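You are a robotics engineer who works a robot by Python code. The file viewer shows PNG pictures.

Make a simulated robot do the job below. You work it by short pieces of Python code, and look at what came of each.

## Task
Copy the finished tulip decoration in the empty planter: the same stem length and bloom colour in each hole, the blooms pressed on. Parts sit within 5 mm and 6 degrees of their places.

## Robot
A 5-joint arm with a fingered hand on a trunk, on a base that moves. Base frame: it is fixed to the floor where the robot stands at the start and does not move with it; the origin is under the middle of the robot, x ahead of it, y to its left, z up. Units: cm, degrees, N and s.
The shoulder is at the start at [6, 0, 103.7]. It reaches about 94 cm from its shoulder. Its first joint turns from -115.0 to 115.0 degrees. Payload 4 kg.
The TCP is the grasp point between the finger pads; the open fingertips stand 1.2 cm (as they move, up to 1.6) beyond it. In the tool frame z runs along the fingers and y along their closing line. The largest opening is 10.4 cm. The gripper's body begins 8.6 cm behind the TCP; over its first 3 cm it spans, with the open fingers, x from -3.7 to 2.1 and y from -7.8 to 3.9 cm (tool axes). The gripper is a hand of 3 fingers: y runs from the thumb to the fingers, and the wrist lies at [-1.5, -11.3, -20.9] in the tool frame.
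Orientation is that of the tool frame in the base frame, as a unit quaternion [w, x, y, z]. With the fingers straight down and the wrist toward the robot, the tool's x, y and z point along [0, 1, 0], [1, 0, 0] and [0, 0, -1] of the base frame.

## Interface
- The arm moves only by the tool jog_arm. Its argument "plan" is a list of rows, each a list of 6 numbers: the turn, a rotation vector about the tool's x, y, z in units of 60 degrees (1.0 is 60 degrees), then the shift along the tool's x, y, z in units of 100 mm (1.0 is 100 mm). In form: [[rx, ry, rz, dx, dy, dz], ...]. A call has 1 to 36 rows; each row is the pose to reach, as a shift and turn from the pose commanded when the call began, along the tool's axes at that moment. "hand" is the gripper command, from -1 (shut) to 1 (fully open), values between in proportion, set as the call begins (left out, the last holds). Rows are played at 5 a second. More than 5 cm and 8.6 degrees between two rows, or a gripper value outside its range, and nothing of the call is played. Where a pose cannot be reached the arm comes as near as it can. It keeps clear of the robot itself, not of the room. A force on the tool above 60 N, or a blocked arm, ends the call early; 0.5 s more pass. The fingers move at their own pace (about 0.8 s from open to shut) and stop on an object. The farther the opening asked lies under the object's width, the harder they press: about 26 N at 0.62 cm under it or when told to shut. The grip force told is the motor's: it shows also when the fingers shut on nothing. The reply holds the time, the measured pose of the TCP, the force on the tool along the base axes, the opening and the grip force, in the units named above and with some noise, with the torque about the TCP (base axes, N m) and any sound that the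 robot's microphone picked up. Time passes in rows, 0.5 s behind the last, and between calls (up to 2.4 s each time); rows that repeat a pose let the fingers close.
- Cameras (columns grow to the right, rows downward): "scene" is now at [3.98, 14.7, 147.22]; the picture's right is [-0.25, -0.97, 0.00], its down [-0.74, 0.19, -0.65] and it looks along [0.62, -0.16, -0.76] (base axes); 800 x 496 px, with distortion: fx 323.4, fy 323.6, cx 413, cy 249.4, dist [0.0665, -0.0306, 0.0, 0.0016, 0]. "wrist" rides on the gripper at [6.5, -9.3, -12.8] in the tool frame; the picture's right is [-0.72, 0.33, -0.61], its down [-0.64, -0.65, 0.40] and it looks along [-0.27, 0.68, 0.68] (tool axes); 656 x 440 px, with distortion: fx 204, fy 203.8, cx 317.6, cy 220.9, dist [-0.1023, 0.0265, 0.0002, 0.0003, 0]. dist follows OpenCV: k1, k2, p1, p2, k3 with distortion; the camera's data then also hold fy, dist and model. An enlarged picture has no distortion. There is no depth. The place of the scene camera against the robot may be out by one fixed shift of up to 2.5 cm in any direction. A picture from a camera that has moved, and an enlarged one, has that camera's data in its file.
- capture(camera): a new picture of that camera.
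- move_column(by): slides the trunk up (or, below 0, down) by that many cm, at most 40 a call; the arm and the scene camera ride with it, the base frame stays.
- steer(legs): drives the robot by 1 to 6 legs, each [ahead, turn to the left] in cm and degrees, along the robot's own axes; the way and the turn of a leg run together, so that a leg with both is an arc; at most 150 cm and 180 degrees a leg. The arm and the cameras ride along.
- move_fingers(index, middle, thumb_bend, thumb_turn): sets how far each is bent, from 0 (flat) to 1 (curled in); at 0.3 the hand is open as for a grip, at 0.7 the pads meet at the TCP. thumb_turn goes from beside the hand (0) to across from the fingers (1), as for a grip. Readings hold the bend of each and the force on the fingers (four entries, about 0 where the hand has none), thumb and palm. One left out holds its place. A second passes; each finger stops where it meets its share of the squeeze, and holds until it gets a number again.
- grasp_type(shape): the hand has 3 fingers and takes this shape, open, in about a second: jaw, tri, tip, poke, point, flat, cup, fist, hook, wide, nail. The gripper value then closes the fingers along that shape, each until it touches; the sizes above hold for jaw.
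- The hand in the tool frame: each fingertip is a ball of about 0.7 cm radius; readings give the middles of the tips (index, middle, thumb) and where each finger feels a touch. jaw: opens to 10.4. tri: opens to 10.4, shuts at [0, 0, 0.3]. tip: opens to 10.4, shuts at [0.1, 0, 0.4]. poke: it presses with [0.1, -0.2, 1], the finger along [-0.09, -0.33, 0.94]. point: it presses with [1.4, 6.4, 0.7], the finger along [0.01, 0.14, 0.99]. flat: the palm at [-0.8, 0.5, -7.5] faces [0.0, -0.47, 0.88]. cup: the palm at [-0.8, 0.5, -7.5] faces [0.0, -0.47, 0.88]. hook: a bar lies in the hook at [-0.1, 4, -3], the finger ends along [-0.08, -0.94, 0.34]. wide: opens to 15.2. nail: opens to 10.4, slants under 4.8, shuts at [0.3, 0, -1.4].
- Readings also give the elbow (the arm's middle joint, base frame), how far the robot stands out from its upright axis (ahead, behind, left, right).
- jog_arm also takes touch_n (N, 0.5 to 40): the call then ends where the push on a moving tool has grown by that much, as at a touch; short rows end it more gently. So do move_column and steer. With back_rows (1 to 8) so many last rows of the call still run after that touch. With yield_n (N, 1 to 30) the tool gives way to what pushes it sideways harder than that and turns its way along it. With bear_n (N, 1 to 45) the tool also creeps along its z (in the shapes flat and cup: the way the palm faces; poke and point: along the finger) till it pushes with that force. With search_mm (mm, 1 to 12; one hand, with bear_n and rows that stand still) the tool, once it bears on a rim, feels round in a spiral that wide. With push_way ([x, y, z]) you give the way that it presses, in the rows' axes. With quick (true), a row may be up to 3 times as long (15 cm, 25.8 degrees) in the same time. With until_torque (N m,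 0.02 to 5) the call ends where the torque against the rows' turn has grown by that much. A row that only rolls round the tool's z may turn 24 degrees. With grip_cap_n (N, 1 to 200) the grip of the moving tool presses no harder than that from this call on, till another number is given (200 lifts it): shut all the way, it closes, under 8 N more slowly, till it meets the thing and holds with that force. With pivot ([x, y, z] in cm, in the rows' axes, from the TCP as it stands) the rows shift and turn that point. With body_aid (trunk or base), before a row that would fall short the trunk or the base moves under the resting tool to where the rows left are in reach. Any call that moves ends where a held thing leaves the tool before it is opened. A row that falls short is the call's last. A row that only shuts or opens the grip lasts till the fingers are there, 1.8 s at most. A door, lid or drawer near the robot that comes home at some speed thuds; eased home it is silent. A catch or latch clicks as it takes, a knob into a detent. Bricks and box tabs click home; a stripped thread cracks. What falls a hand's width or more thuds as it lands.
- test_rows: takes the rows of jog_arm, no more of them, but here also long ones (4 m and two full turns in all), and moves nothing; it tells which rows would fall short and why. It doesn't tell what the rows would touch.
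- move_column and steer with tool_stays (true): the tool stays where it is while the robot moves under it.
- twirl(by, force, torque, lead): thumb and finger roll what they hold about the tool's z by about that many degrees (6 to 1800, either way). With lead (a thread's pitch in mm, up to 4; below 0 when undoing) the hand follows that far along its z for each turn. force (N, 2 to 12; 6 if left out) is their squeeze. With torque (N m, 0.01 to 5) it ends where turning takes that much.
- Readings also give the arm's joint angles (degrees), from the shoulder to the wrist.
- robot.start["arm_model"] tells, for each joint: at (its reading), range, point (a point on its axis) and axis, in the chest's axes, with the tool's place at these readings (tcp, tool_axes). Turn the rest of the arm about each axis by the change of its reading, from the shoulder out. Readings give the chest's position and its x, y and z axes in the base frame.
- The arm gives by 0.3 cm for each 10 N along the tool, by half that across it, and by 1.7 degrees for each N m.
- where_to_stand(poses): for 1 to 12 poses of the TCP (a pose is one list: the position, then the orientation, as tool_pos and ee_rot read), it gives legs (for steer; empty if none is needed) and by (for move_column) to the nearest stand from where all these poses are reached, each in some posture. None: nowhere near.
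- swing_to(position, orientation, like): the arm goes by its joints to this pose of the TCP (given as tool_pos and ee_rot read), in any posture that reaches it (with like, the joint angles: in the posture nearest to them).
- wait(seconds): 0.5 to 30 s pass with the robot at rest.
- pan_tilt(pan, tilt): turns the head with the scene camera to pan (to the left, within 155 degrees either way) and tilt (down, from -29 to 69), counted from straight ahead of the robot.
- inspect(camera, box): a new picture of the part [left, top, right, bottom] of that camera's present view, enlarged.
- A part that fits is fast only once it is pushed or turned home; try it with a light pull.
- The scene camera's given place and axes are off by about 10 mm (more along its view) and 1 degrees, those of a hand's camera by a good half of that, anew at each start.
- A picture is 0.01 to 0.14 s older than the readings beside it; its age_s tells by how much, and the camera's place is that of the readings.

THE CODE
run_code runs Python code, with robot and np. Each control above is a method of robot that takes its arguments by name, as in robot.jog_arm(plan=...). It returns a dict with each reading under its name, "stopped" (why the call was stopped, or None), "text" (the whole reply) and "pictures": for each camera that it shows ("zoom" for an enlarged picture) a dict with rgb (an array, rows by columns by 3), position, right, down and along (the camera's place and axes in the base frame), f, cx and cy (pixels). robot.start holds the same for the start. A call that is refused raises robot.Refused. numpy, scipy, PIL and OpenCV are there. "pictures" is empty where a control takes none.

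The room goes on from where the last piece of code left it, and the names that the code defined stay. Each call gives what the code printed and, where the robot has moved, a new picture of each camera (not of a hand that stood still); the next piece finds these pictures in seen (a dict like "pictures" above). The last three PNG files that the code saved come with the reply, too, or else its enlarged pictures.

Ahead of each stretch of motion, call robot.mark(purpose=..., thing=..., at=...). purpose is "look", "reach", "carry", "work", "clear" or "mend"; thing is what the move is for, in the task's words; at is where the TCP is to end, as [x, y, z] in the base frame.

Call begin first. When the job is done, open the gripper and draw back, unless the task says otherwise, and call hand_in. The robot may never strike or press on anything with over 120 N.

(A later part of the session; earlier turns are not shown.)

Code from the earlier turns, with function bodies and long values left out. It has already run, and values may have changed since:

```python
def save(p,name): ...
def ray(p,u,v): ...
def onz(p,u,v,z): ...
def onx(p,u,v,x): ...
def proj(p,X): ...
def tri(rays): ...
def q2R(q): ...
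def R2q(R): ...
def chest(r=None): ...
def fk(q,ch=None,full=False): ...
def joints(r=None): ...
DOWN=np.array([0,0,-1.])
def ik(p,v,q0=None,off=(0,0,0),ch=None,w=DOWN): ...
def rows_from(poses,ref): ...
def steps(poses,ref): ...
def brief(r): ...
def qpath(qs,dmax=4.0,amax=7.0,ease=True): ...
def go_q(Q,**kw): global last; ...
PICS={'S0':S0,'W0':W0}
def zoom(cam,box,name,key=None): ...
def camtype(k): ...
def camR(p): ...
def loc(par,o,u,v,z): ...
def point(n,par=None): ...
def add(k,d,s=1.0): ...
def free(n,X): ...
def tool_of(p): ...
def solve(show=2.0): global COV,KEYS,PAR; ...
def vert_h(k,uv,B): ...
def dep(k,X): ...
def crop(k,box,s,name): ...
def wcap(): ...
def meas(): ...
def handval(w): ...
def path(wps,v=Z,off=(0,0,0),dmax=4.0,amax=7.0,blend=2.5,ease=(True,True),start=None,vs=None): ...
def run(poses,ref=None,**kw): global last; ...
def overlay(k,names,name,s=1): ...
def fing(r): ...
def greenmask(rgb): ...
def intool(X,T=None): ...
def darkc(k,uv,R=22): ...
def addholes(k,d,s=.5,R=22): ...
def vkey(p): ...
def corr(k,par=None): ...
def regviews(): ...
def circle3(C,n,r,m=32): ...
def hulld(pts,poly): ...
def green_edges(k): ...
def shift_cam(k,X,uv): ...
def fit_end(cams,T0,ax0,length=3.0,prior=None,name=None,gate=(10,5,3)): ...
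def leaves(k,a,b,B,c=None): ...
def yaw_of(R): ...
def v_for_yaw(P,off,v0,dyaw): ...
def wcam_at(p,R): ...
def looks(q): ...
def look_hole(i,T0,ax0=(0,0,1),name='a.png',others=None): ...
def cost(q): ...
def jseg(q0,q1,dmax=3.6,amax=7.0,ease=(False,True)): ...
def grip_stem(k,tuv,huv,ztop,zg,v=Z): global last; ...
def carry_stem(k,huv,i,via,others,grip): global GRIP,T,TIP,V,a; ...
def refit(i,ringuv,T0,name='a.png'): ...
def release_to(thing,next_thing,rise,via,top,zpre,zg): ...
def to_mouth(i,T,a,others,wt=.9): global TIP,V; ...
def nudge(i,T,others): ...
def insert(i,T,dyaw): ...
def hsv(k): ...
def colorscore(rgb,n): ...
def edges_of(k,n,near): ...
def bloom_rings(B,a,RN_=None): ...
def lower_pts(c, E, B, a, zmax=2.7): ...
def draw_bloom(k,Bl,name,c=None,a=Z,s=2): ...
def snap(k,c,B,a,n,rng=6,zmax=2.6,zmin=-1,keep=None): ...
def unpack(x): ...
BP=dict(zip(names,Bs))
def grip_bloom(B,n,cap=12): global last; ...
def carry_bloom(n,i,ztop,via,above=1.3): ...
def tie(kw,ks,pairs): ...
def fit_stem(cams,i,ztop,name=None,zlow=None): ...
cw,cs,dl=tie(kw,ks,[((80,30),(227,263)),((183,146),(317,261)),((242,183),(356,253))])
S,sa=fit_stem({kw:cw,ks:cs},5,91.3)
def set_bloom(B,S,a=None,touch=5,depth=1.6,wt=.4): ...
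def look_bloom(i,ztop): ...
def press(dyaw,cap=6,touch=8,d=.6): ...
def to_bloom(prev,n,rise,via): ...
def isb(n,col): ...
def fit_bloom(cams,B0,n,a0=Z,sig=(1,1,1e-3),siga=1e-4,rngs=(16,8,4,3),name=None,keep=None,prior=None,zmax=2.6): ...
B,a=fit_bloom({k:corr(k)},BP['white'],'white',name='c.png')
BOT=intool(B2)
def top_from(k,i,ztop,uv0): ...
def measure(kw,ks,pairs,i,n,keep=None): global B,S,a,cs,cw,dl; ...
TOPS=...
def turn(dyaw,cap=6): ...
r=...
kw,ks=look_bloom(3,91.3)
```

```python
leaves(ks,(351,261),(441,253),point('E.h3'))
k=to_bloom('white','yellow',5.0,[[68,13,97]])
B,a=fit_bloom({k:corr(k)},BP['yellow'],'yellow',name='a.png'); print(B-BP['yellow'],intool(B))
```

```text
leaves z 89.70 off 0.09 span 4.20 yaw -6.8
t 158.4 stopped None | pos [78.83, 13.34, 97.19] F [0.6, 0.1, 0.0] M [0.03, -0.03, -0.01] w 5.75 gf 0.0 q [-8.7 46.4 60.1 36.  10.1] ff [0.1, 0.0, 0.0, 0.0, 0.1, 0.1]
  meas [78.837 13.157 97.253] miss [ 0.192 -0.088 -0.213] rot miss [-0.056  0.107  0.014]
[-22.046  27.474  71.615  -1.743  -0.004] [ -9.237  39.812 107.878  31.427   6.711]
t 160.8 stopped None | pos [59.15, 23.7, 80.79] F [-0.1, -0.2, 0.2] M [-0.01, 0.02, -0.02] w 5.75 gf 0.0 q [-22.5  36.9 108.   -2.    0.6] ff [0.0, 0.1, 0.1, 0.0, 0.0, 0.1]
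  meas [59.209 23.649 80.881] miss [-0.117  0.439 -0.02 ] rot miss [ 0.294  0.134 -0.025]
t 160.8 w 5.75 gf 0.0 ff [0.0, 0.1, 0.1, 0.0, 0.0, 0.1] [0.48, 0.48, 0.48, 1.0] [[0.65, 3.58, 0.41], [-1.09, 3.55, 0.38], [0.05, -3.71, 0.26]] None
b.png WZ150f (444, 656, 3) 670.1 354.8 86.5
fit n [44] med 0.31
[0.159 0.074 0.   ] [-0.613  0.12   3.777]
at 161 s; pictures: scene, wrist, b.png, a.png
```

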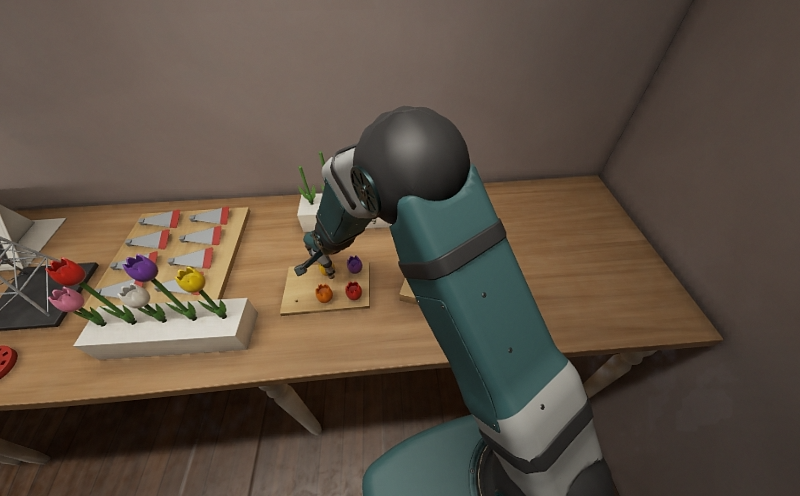

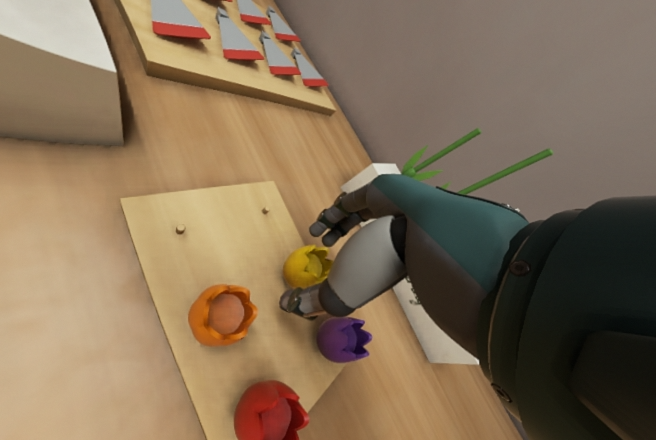

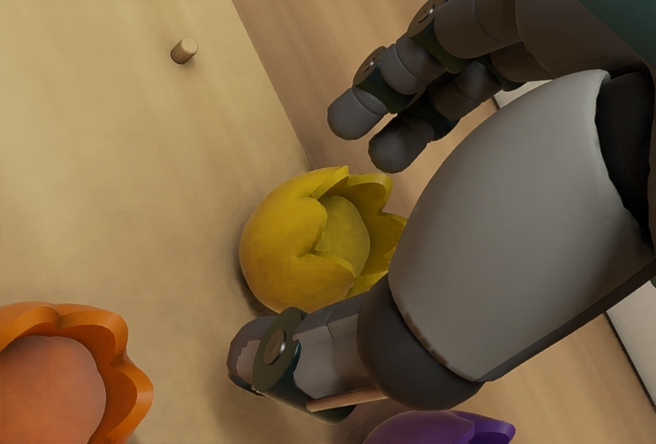

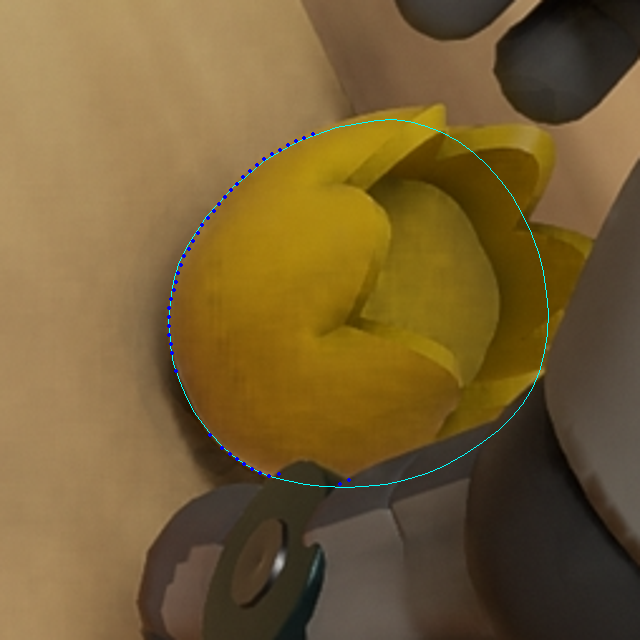

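```python
k=grip_bloom(B,'yellow')
B2,a2=fit_bloom({k:corr(k)},B,'yellow',name='a.png'); print(B2-B,intool(B2))
BOT=intool(B2); VB=-meas()[1].T@a2
for z in (94,96.7,97.5,98.3): print(z,ik(np.r_[point('E.h1')[:2],z],VB,[-17,60,35,45,0],off=BOT))
```

```text
t 162.1 stopped None | pos [59.52, 23.24, 79.83] F [-0.5, 0.3, -0.3] M [-0.02, -0.02, 0.0] w 4.65 gf 0.1 q [-22.   38.4 107.6  -3.1   0.1] ff [0.1, 0.0, 0.0, 0.0, 0.1, 0.0]
  meas [59.444 23.202 79.711] miss [-0.042 -0.082  0.01 ] rot miss [ 0.058 -0.021 -0.268]
t 163.8 stopped None | pos [59.51, 23.24, 79.83] F [-0.1, -0.4, -0.3] M [0.0, 0.0, 0.0] w 2.91 gf 12.4 q [-22.   38.4 107.6  -3.1   0.1] ff [9.0, 3.4, 0.0, 0.0, 11.9, 0.0]
t 163.8 w 2.91 gf 12.4 ff [9.0, 3.4, 0.0, 0.0, 11.9, 0.0] [0.59, 0.6, 0.58, 1.0] [[0.51, 2.17, 0.38], [-1.15, 2.11, 0.32], [-0.03, -2.34, 0.28]] [[0.49, 1.73, 0.34], [-0.91, 1.63, 0.28], [0.1, -1.86, 0.28]]
b.png WZ151f (444, 656, 3) 796.8 359.5 63.1
fit n [34] med 0.33
[-0.105  0.071  0.   ] [ 0.014 -0.006  2.622]
94 (array([-17.165,  62.421,  31.356,  49.17 ,   0.07 ]), 2.8243523195431915e-10)
96.7 (array([-17.165,  63.931,  24.131,  54.886,   0.07 ]), 2.1093499706626396e-13)
97.5 (array([-17.165,  65.161,  20.47 ,  57.315,   0.07 ]), 3.272456759716577e-10)
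98.3 (array([-17.165,  68.703,  12.296,  61.924,   0.074]), 0.019316237782834297)
at 164 s; pictures: scene, wrist, b.png, a.png
```

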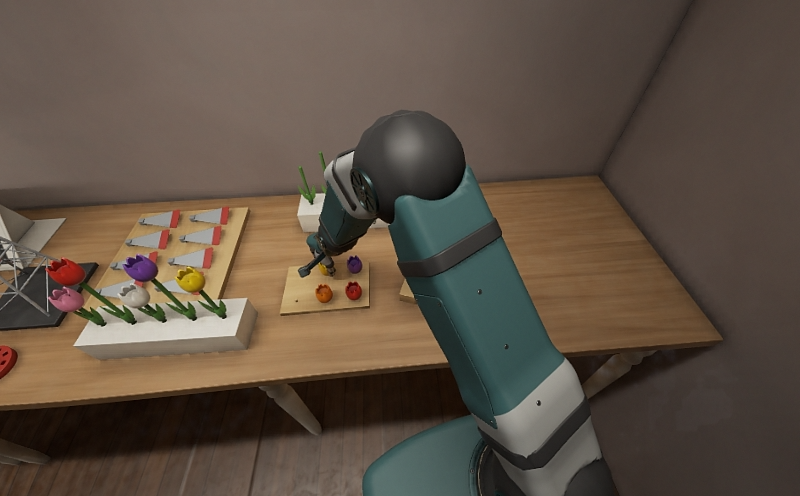

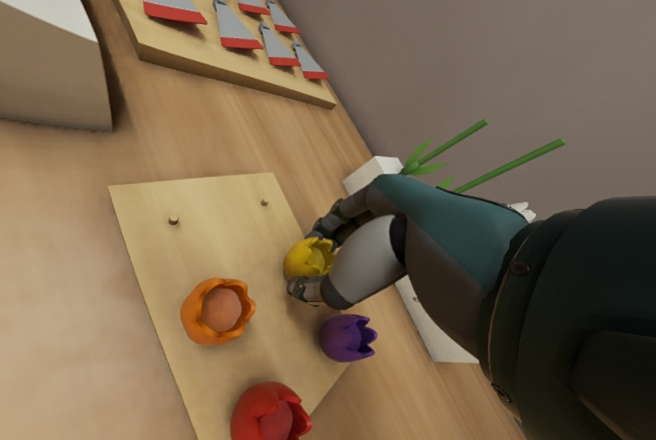

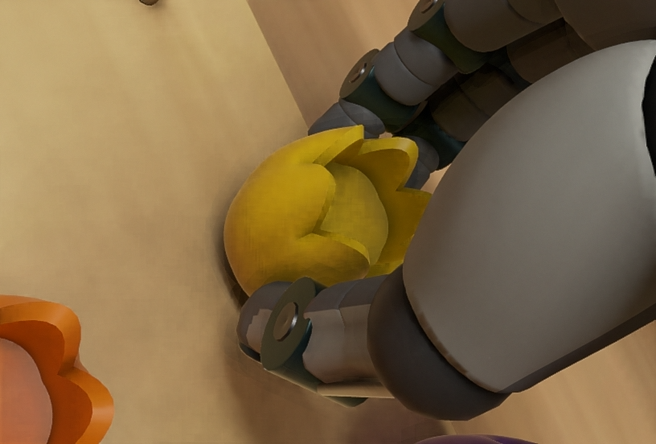

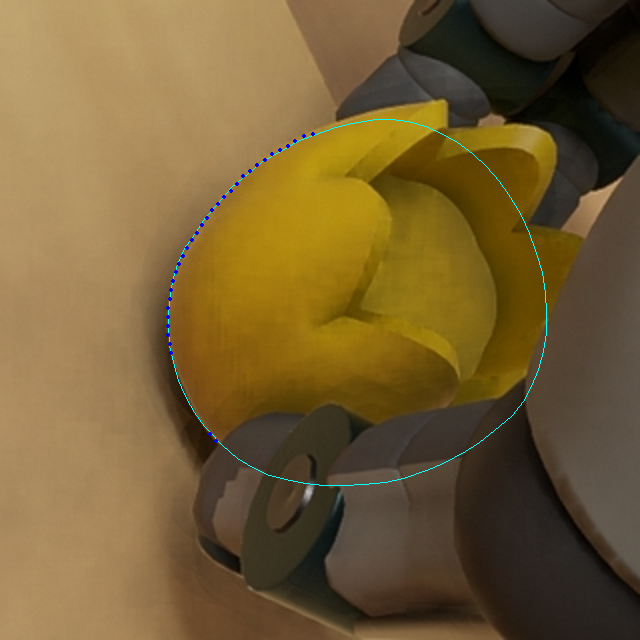

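```python
h=point('E.h1')
robot.mark(purpose='carry',thing='yellow bloom',at=[float(h[0]),float(h[1]),96.5])
r=robot.move_column(by=8); last=r; brief(r); fing(r); print(r['chest position'],meas()[0])
def carry_bloom2(n,i,via,lift=0,above=1.3):
    h=point('E.h%d'%i); S=TOPS[i]; tp,tR=meas(); b0=tp+tR@BOT
    wp=([b0+[0,0,lift]] if lift else [])+via+[S+[0,0,above+1.3],S+[0,0,above]]
    ps=path(wp,v=VB,off=BOT,dmax=3.6,blend=([2.5] if lift else [])+[4]*len(via)+[1.2])
    print(path.Q.min(0),path.Q.max(0))
    r=run(ps); fing(r); return look_bloom(i,S[2])
kw,ks=carry_bloom2('yellow',1,[[72,22.6,98.2]]); print(kw,ks)
```

```text
t 165.4 stopped None | pos [59.61, 23.23, 87.73] F [-0.4, 0.0, 0.6] M [0.0, 0.0, 0.01] w 2.91 gf 12.5 q [-22.   38.3 107.6  -3.    0.1] ff [9.1, 3.4, 0.0, 0.1, 11.9, 0.0]
t 165.4 w 2.91 gf 12.5 ff [9.1, 3.4, 0.0, 0.1, 11.9, 0.0] [0.59, 0.6, 0.58, 1.0] [[0.51, 2.17, 0.38], [-1.15, 2.11, 0.32], [-0.03, -2.34, 0.28]] [[0.48, 1.74, 0.39], [-0.87, 1.55, 0.25], [0.1, -1.93, 0.25]]
[0.1, -0.06, 111.61] [59.568 23.133 87.821]
[-21.601  37.491  39.988  -0.888   0.073] [-17.238  62.228 105.961  41.361   0.126]
t 167.8 stopped None | pos [80.63, 25.0, 99.34] F [0.0, 0.8, -0.6] M [0.0, -0.02, 0.02] w 2.84 gf 11.9 q [-17.4  62.4  39.6  40.7  -0.1] ff [8.9, 2.9, 0.0, 0.1, 11.5, 0.1]
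  meas [80.732 24.848 99.38 ] miss [0.025 0.187 0.018] rot miss [-0.13  -0.26   0.191]
t 167.8 w 2.84 gf 11.9 ff [8.9, 2.9, 0.0, 0.1, 11.5, 0.1] [0.59, 0.6, 0.58, 1.0] [[0.64, 2.14, 0.47], [-1.15, 2.11, 0.32], [-0.03, -2.34, 0.28]] [[0.52, 1.81, 0.36], [-0.91, 1.58, 0.3], [0.13, -1.88, 0.4]]
b.png WZ152f (444, 656, 3) 721.8 413.0 57.5
c.png Z152 (499, 800, 3) 1888.8 991.8 536.0
WZ152f Z152
at 168 s; pictures: scene, wrist, b.png, c.png
```

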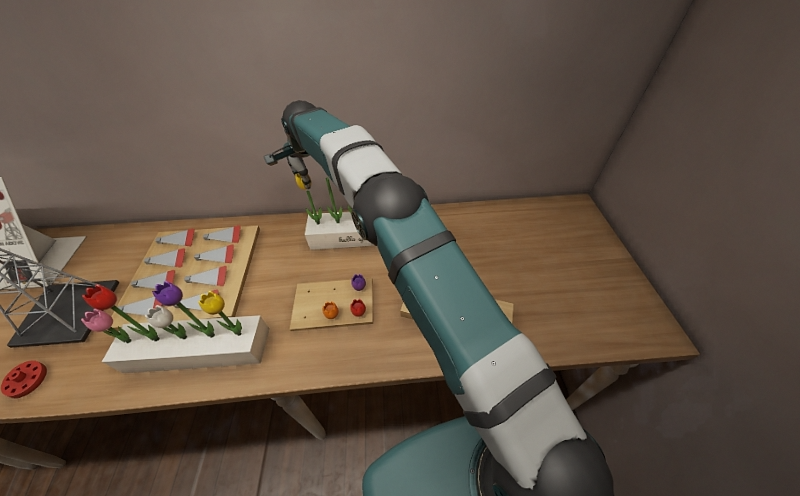

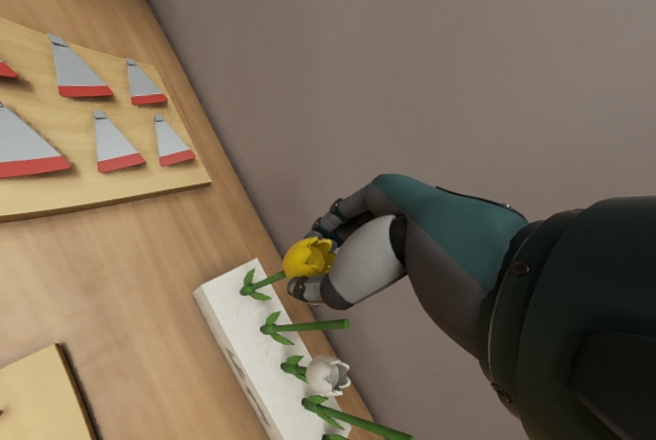

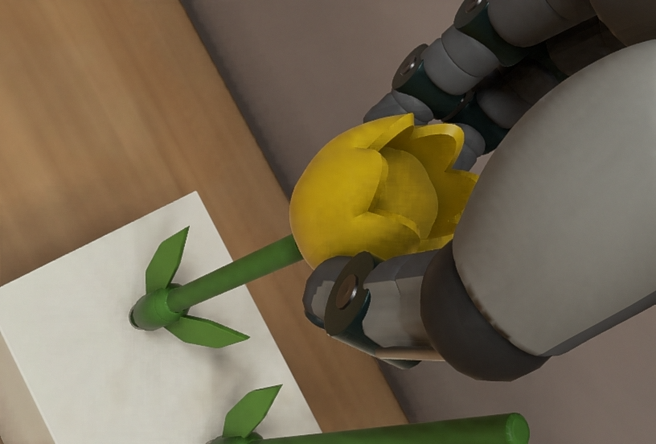

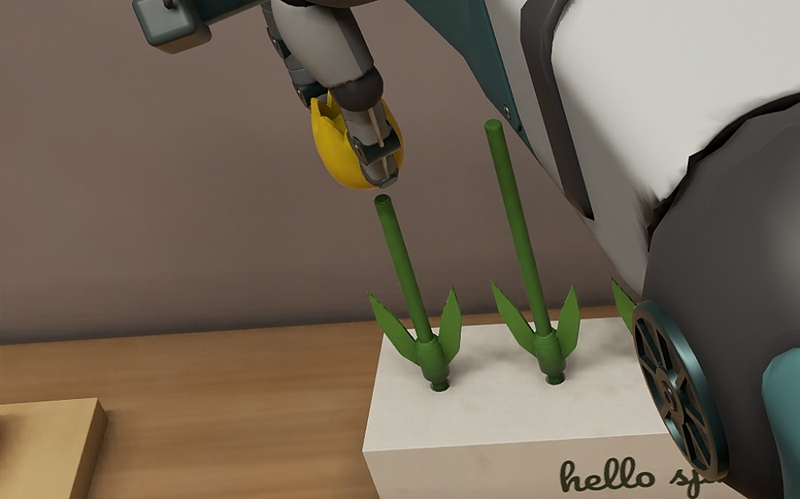

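```python
def retie_scene(ks,idx):
    c=corr(ks); ds=[]
    for i in idx:
        uv=proj(c,TOPS[i])[0]; S_=top_from(ks,i,TOPS[i][2],uv); ds.append(proj(c,S_)[0]-uv)
    d=np.mean(ds,0); print('scene shift',np.round(ds,1).tolist()); PICS[ks]['cx']+=d[0]; PICS[ks]['cy']+=d[1]
print(proj(corr(ks),[TOPS[1],TOPS[2],point('E.flt')]))
retie_scene(ks,[2])
print(proj(corr(ks),[TOPS[1],TOPS[2],point('E.flt')]))
measure(kw,ks,[((189,225),(369,291)),((249,338),(454,287)),((282,384),(491,280))],1,'yellow',keep={kw:lambda p:p[1]<262})
leaves(ks,(369,291),(454,287),point('E.h1')); leaves(ks,(491,280),(574,284),point('E.h2'))
```

```text
[[380.947 197.46 ]
 [491.608 122.046]
 [362.296 450.807]]
stem 2 top-h [-0.053 -0.015 16.635] px [491.887 122.372] bias -1.09
scene shift [[0.3, 0.3]]
[[381.227 197.787]
 [491.887 122.372]
 [362.576 451.133]]
wrist shift [-0.206 -0.003 -0.015] bias -1.73 leaf res [[1.9, 2.3], [-0.7, 3.6], [0.5, 0.3]]
predicted bloom - stem top [-0.169  0.178  1.303]
fit n [39, 47] med 0.4
bloom - stem top [-0.208  0.17   1.338] axis [0.003 0.015 1.   ] in tool [ 0.018 -0.046  2.587] top px [[381.227 197.787]]
leaves z 89.58 off 0.06 span 4.20 yaw -11.0
leaves z 89.60 off 0.04 span 4.22 yaw -19.0
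at 168 s; pictures: a.png
```

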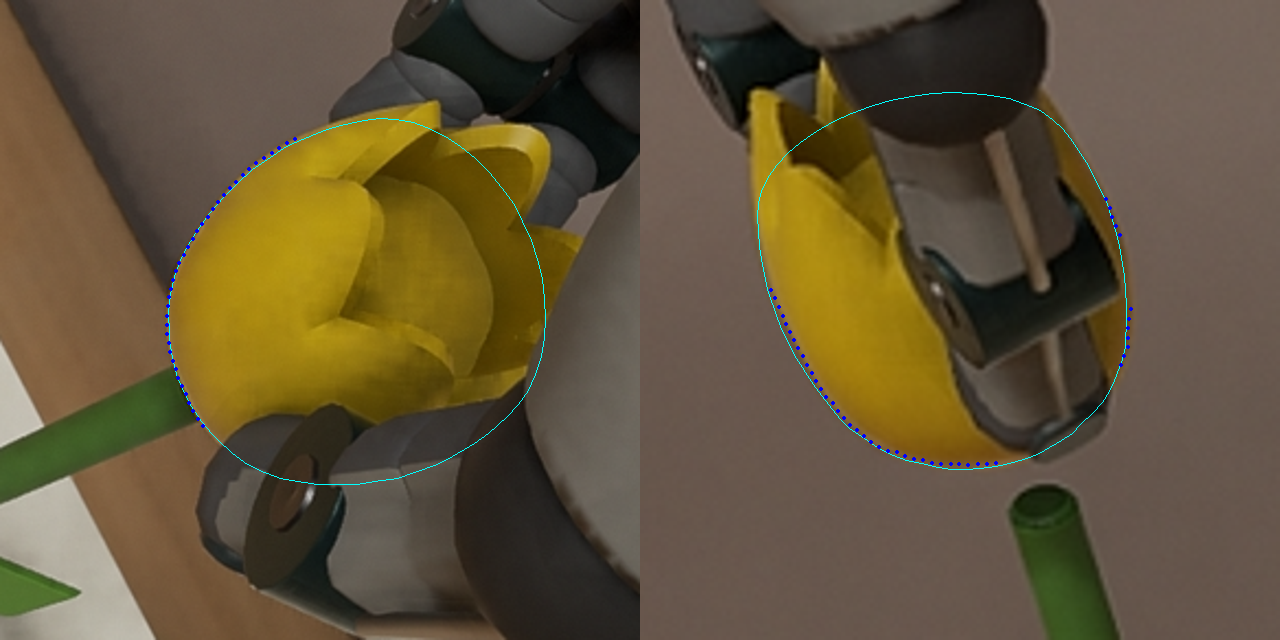

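```python
robot.mark(purpose='work',thing='yellow bloom (press on)',at=[80.8,24.7,96.4])
r=set_bloom(B+[.04,-.02,0],S,a,touch=8,depth=2.0)
if 'snap' not in r['text'] and r['ft_force'][2]<5 and not r['stopped']: r=press(0,cap=14,touch=8,d=.3)
kw,ks=look_bloom(1,95.4)
```

```text
t 170.6 stopped None | pos [80.52, 24.72, 96.4] F [-0.4, -0.2, 6.2] M [0.03, -0.02, 0.0] w 2.84 gf 12.2 q [-17.2  63.3  42.8  36.3   0.1] ff [9.2, 3.2, 0.0, 0.0, 12.2, 0.1]
  meas [80.637 24.53  96.449] miss [-0.261 -0.152  0.406] rot miss [-0.134 -0.155 -0.03 ]
t 170.6 w 2.84 gf 12.2 ff [9.2, 3.2, 0.0, 0.0, 12.2, 0.1] [0.59, 0.6, 0.58, 1.0] [[0.64, 2.14, 0.47], [-1.04, 1.98, 0.31], [-0.03, -2.34, 0.28]] [[0.57, 1.74, 0.39], [-0.9, 1.56, 0.36], [0.08, -1.88, 0.34]]
bottom - stem top [-0.254 -0.158 -1.594] ['heard: snap']
b.png WZ153f (444, 656, 3) 721.8 413.0 57.5
c.png Z153 (499, 800, 3) 1888.8 991.8 536.0
at 171 s; pictures: scene, wrist, b.png, c.png
```

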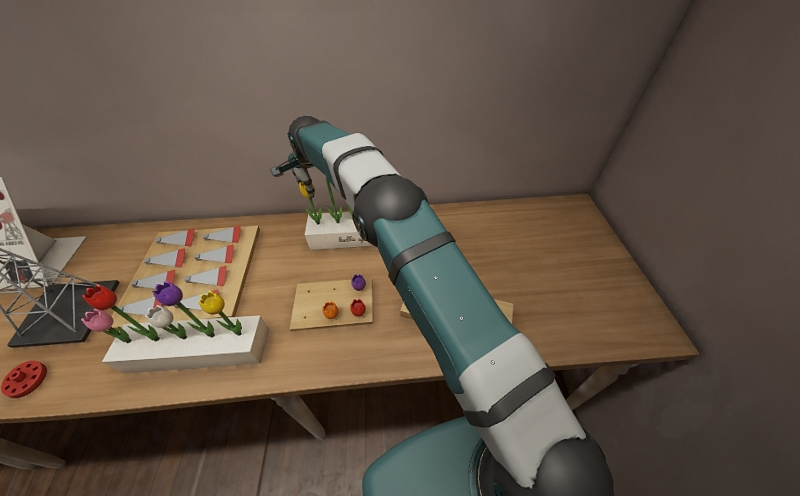

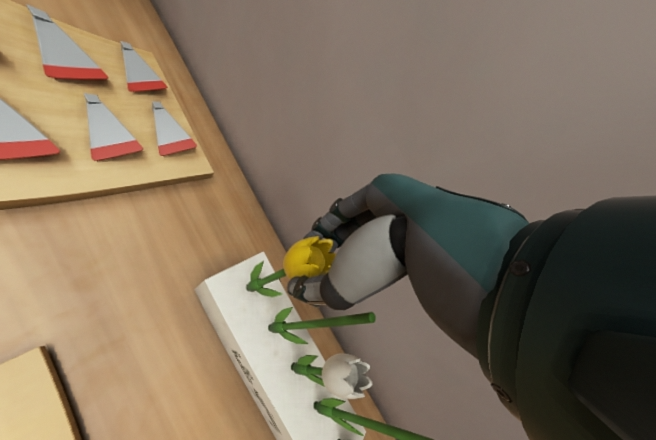

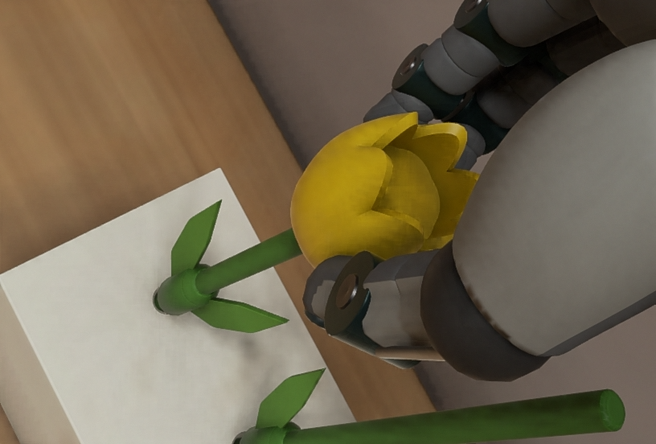

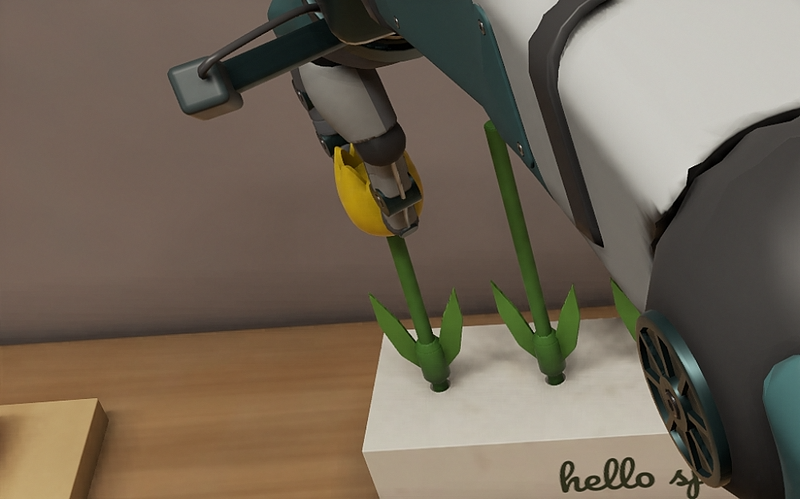

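```python
n='purple'
k=to_bloom('yellow',n,5.3,[[72,22.3,101.5]])
B,a=fit_bloom({k:corr(k)},BP[n],n,name='a.png'); print(B,BP[n])
```

```text
t 173.5 stopped None | pos [80.8, 24.75, 101.37] F [0.0, -0.1, 0.0] M [-0.01, 0.0, -0.02] w 5.75 gf 0.2 q [-17.2  61.6  38.1  42.7   0.2] ff [0.0, 0.0, 0.0, 0.0, 0.1, 0.1]
  meas [ 80.812  24.709 101.338] miss [ 0.176  0.179 -0.41 ] rot miss [ 0.099 -0.136 -0.142]
[-17.533  34.237  57.114 -14.871  -0.004] [-15.891  51.317 114.869  34.14    0.039]
t 176.0 stopped None | pos [58.2, 16.31, 81.09] F [-0.3, 0.9, -0.9] M [0.04, 0.0, -0.01] w 5.75 gf 0.1 q [-15.7  44.1 113.5 -14.5  -0.2] ff [0.0, 0.1, 0.0, 0.0, 0.1, 0.0]
  meas [58.269 16.142 81.228] miss [ 0.089 -0.176  0.326] rot miss [-0.181  0.022 -0.021]
t 176.0 w 5.75 gf 0.1 ff [0.0, 0.1, 0.0, 0.0, 0.1, 0.0] [0.47, 0.48, 0.49, 1.0] [[0.63, 3.55, 0.49], [-1.07, 3.55, 0.38], [0.05, -3.68, 0.35]] None
b.png WZ154f (444, 656, 3) 670.1 354.8 86.5
fit n [69] med 0.25
[58.478 16.191 77.101] [58.221 16.174 77.101]
at 176 s; pictures: scene, wrist, b.png, a.png
```

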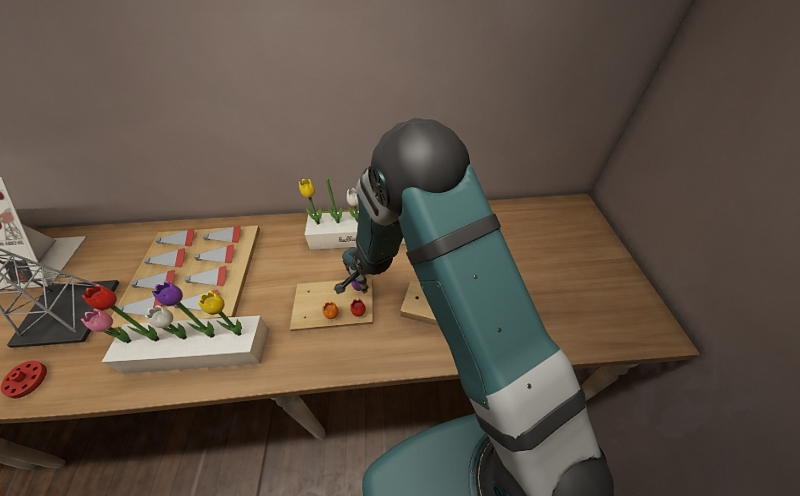

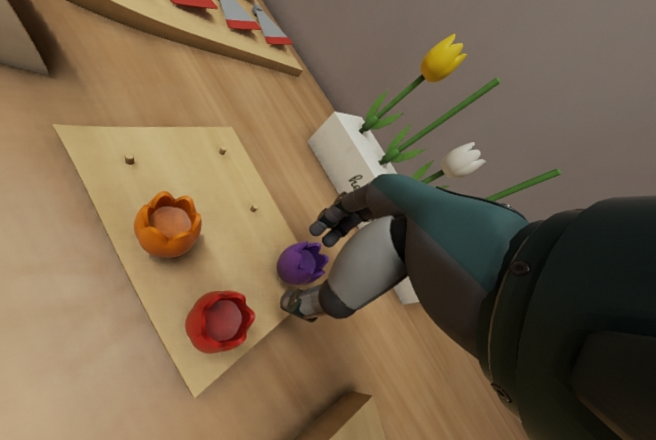

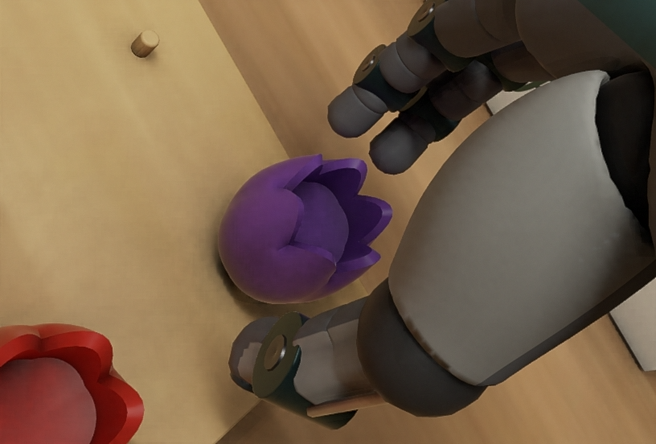

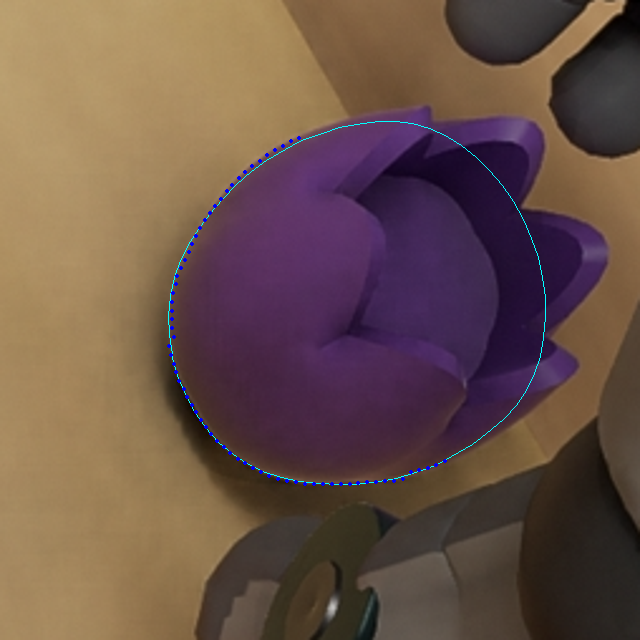

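```python
k=grip_bloom(B,n)
B2,a2=fit_bloom({k:corr(k)},B,n,name='a.png'); BOT=intool(B2); VB=-meas()[1].T@a2; print(B2,BOT,VB)
```

```text
t 177.3 stopped None | pos [58.23, 16.5, 79.57] F [0.7, 0.0, -0.3] M [0.0, -0.01, 0.0] w 4.69 gf 0.1 q [-16.   46.4 112.4 -15.8   0. ] ff [0.0, 0.0, 0.0, 0.0, 0.0, 0.0]
  meas [58.263 16.341 79.683] miss [-0.174  0.006 -0.019] rot miss [-0.132  0.137  0.173]
t 179.4 stopped None | pos [58.23, 16.51, 79.55] F [0.3, -0.4, 1.3] M [-0.02, 0.01, 0.01] w 3.1 gf 12.0 q [-16.   46.4 112.4 -15.8   0. ] ff [7.3, 3.5, 0.0, 0.0, 10.6, 0.0]
t 179.4 w 3.1 gf 12.0 ff [7.3, 3.5, 0.0, 0.0, 10.6, 0.0] [0.59, 0.59, 0.57, 1.0] [[0.58, 2.16, 0.41], [-1.09, 2.28, 0.38], [0.03, -2.26, 0.27]] [[0.4, 1.74, 0.42], [-1.1, 1.75, 0.28], [-0.07, -1.82, 0.2]]
b.png WZ155f (444, 656, 3) 796.8 359.5 63.1
fit n [37] med 0.33
[58.466 16.071 77.101] [-0.313  0.125  2.563] [0.002 0.003 1.   ]
at 179 s; pictures: scene, wrist, b.png, a.png
```

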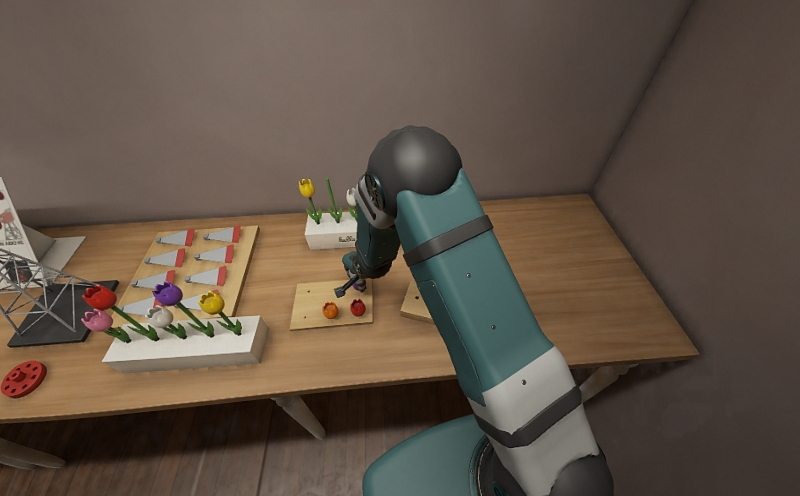

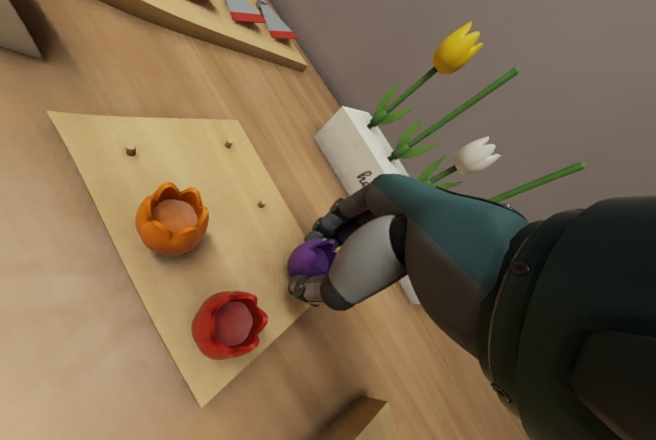

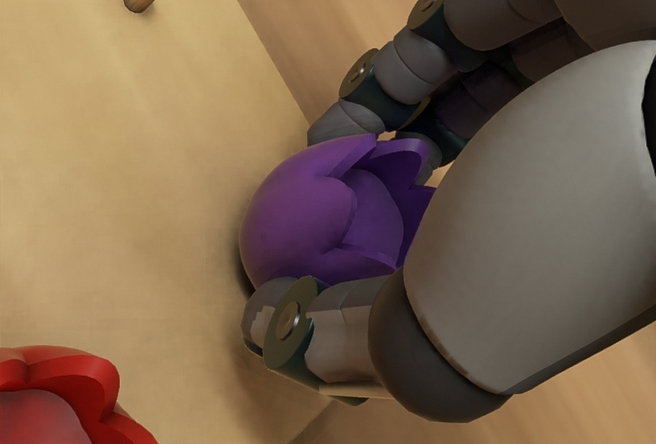

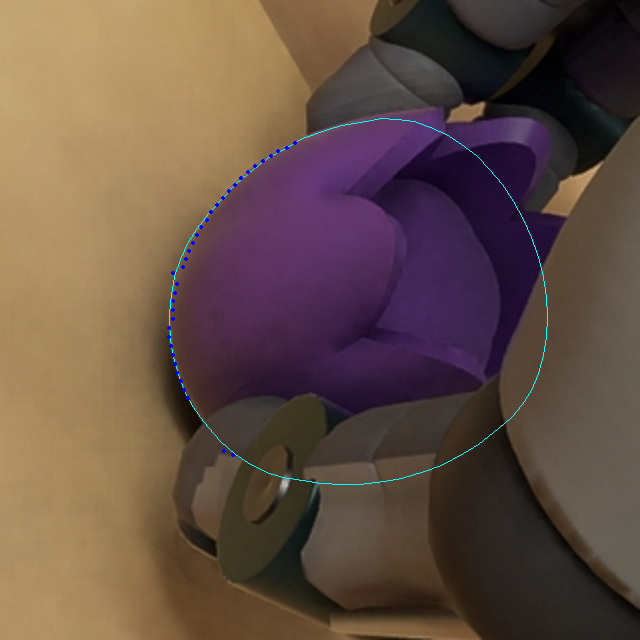

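```python
i=2
robot.mark(purpose='carry',thing=n+' bloom',at=[float(TOPS[i][0]),float(TOPS[i][1]),float(TOPS[i][2]+1.3+2.6)])
kw,ks=carry_bloom2(n,i,[[71,17.3,102]],lift=7)
```

```text
[-15.898  32.247  51.621 -14.367  -0.161] [-13.465  52.518 114.283  39.922  -0.16 ]
t 182.6 stopped None | pos [79.48, 18.87, 103.05] F [0.4, -0.4, -0.5] M [0.02, 0.0, 0.05] w 3.11 gf 11.4 q [-13.3  52.9  51.1  39.   -0.1] ff [7.1, 3.5, 0.0, 0.0, 10.3, 0.1]
  meas [ 79.644  18.72  103.173] miss [ 0.174 -0.314 -0.13 ] rot miss [-0.069 -0.128 -0.305]
t 182.6 w 3.11 gf 11.4 ff [7.1, 3.5, 0.0, 0.0, 10.3, 0.1] [0.6, 0.59, 0.57, 1.0] [[0.58, 2.16, 0.41], [-1.09, 2.28, 0.38], [0.03, -2.26, 0.27]] [[0.4, 1.66, 0.21], [-1.14, 1.68, 0.3], [-0.11, -1.77, 0.2]]
b.png WZ156f (444, 656, 3) 721.8 413.0 57.5
c.png Z156 (499, 800, 3) 1886.9 876.5 576.2
at 183 s; pictures: scene, wrist, b.png, c.png
```

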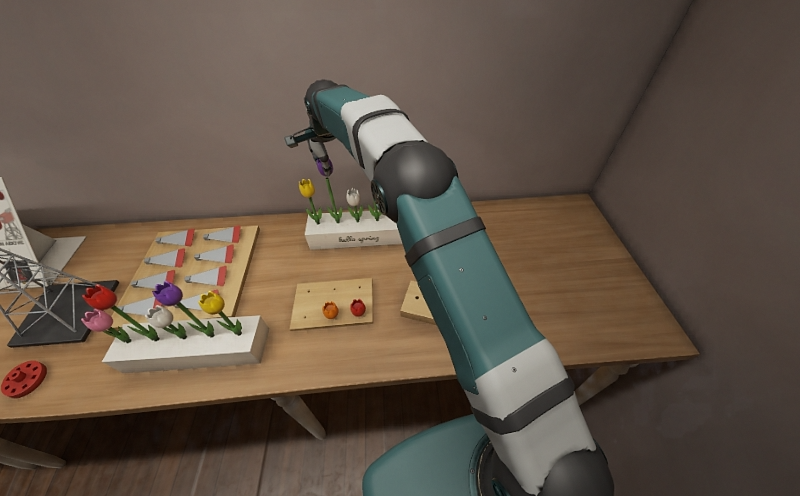

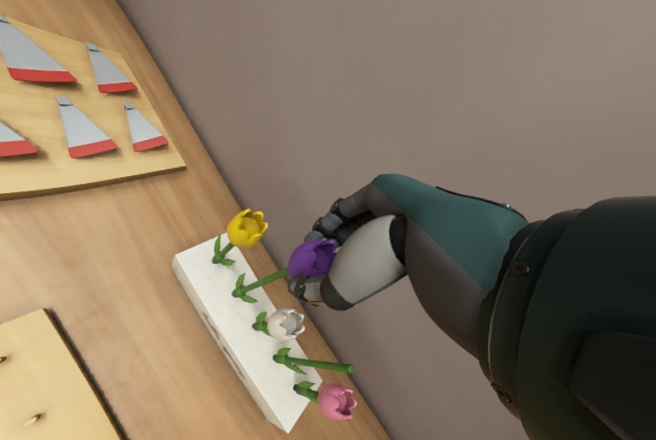

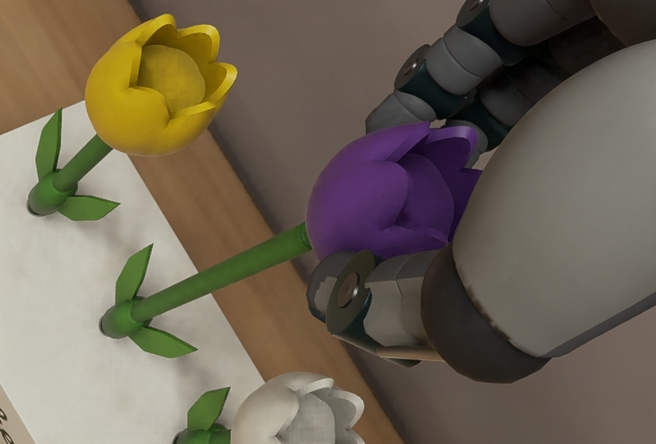

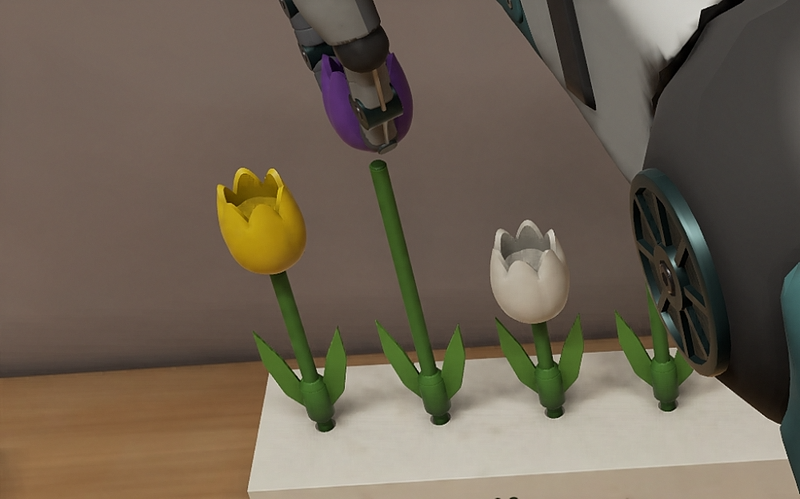

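```python
print(proj(corr(ks),TOPS[2]))
retie_scene(ks,[2])
measure(kw,ks,[((60,108),(254,333)),((121,204),(338,325)),((153,243),(375,320)),((198,349),(459,323)),((229,387),(496,318))],i,n,keep={kw:lambda p:p[1]<250})
for uv in [(254,333),(338,325),(375,320),(459,323)]: print(onz(cs,*uv,89.68))
```

```text
[[376.523 162.79 ]]
stem 2 top-h [-0.089 -0.005 16.635] px [376.642 163.611] bias -1.01
scene shift [[0.1, 0.8]]
wrist shift [-0.194  0.103 -0.006] bias -1.71 leaf res [[-1.4, 3.7], [1.2, -0.2], [-0.4, -0.5], [0.9, 0.9], [0.7, 2.0]]
predicted bloom - stem top [-0.016 -0.215  1.165]
fit n [37, 59] med 0.35
bloom - stem top [ 0.08  -0.274  1.128] axis [0.009 0.009 1.   ] in tool [-0.392  0.205  2.6  ] top px [[376.642 163.611]]
[80.958 26.655 89.68 ]
[80.473 22.559 89.68 ]
[80.37  20.735 89.68 ]
[79.054 16.686 89.68 ]
at 183 s; pictures: a.png
```

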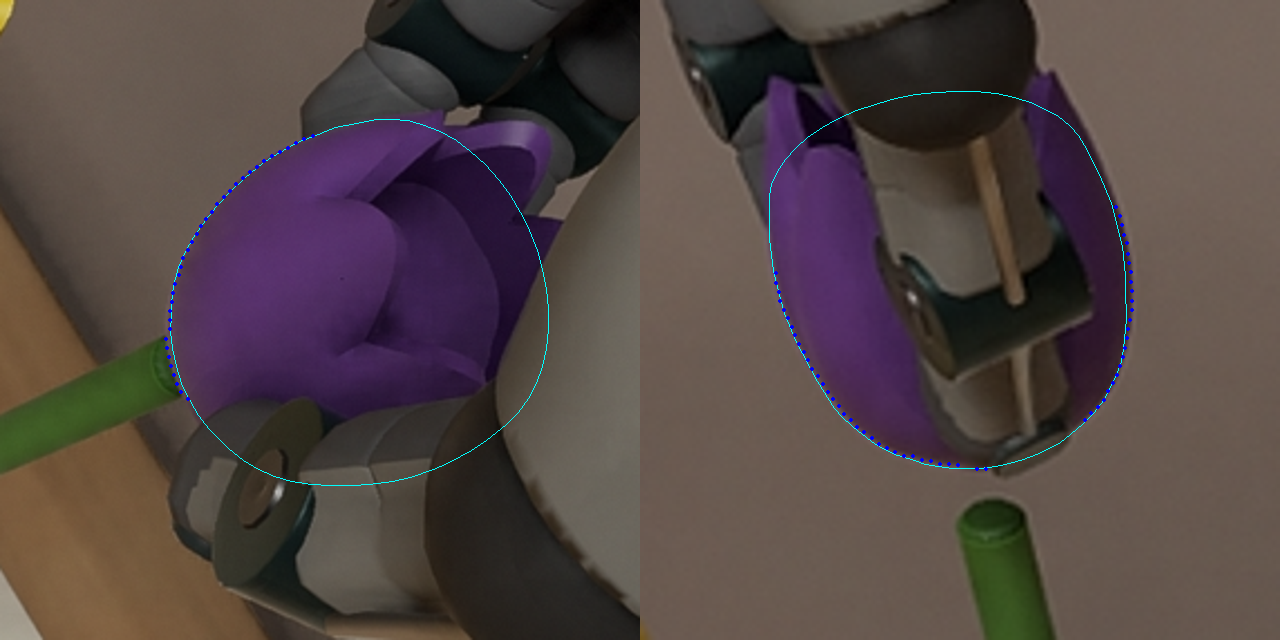

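```python
robot.mark(purpose='work',thing=n+' bloom',at=[float(S[0]),float(S[1]),float(S[2]-1.5+2.6)])
r=set_bloom(B,S,a,touch=8,depth=2.0)
kw,ks=look_bloom(i,TOPS[i][2])
```

```text
t 185.2 stopped None | pos [79.34, 19.31, 100.17] F [0.7, -0.4, 4.5] M [-0.06, -0.04, -0.01] w 3.11 gf 11.8 q [-13.6  53.8  54.2  34.9   0.1] ff [7.8, 3.7, 0.0, 0.0, 10.8, 0.0]
  meas [ 79.341  19.082 100.357] miss [-0.213  0.098  0.312] rot miss [ 0.105  0.161 -0.05 ]
t 185.2 w 3.11 gf 11.8 ff [7.8, 3.7, 0.0, 0.0, 10.8, 0.0] [0.6, 0.59, 0.57, 1.0] [[0.58, 2.16, 0.41], [-1.09, 2.28, 0.38], [0.03, -2.26, 0.27]] [[0.41, 1.67, 0.32], [-1.09, 1.67, 0.33], [-0.09, -1.71, 0.17]]
bottom - stem top [-0.221  0.103 -1.689] ['heard: snap']
b.png WZ157f (444, 656, 3) 721.8 413.0 57.5
c.png Z157 (499, 800, 3) 1886.9 876.5 576.2
at 185 s; pictures: scene, wrist, b.png, c.png
```

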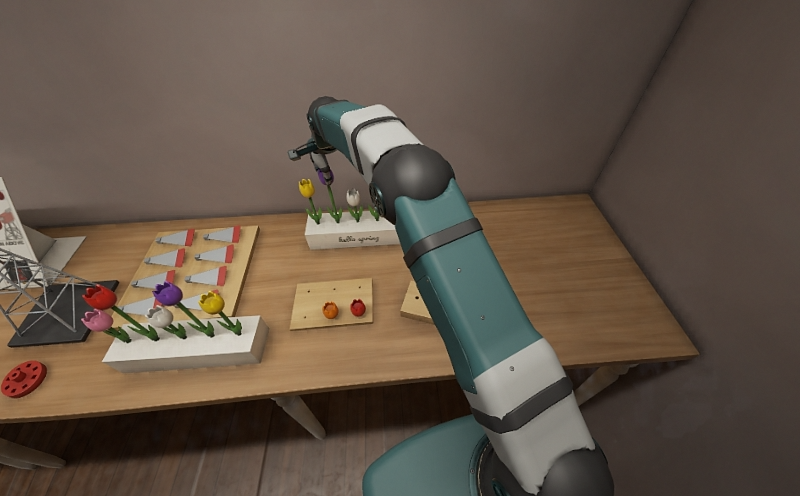

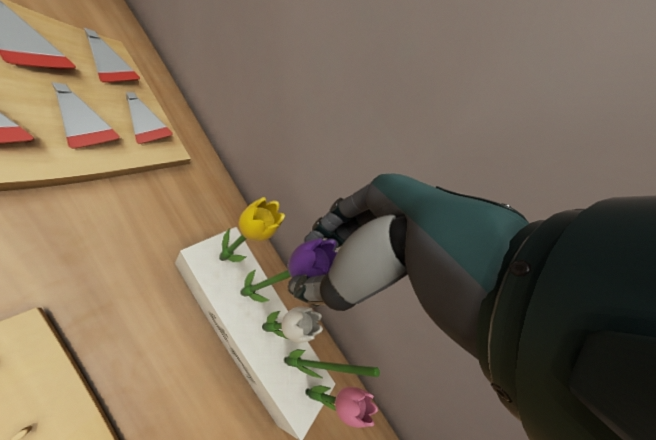

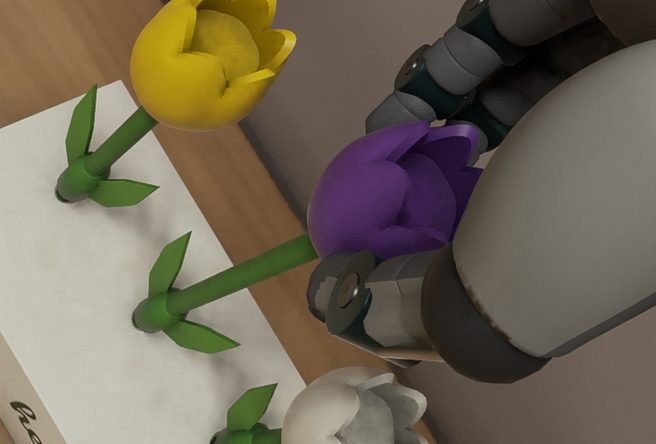

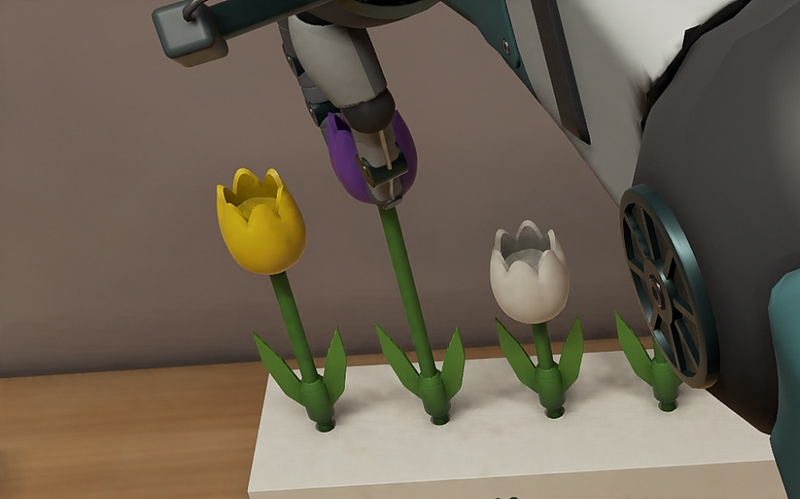

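```python
leaves(ks,(376,323),(459,326),point('E.h2')); leaves(ks,(254,333),(338,326),point('E.h1')); leaves(ks,(496,318),(579,315),point('E.h3'))
leaves(kw,(191,231),(241,344),point('E.h2')); leaves(kw,(97,84),(159,187),point('E.h1'))
print(yaw_of(meas()[1]))
```

```text
leaves z 89.46 off 0.03 span 4.22 yaw -18.0
leaves z 89.58 off 0.04 span 4.13 yaw -7.8
leaves z 89.56 off 0.04 span 4.16 yaw -11.9
leaves z 89.72 off 0.06 span 4.18 yaw -17.9
leaves z 89.92 off 0.05 span 4.14 yaw -10.4
13.416777240595408
at 185 s; pictures: none, as the robot has not moved
```

```python
r=turn(8)
kw,ks=look_bloom(i,TOPS[i][2])
```

```text
t 186.2 stopped None | pos [79.35, 19.13, 100.23] F [0.7, 0.0, 4.1] M [0.02, -0.01, -0.01] w 3.02 gf 6.3 q [-14.   54.1  53.8  34.8  -9.2] ff [3.8, 2.6, 0.1, 0.1, 5.9, 0.0]
  meas [ 79.348  19.119 100.345] miss [0.047 0.018 0.011] rot miss [ 0.018  0.096 -0.096]
t 186.2 w 3.02 gf 6.3 ff [3.8, 2.6, 0.1, 0.1, 5.9, 0.0] [0.6, 0.59, 0.58, 1.0] [[0.63, 2.04, 0.4], [-1.09, 2.28, 0.38], [-0.13, -2.4, 0.32]] [[0.41, 1.63, 0.41], [-0.98, 1.72, 0.25], [-0.21, -1.81, 0.33]]
[]
b.png WZ158f (444, 656, 3) 721.8 413.0 57.5
c.png Z158 (499, 800, 3) 1886.9 876.5 576.2
at 186 s; pictures: scene, wrist, b.png, c.png
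```

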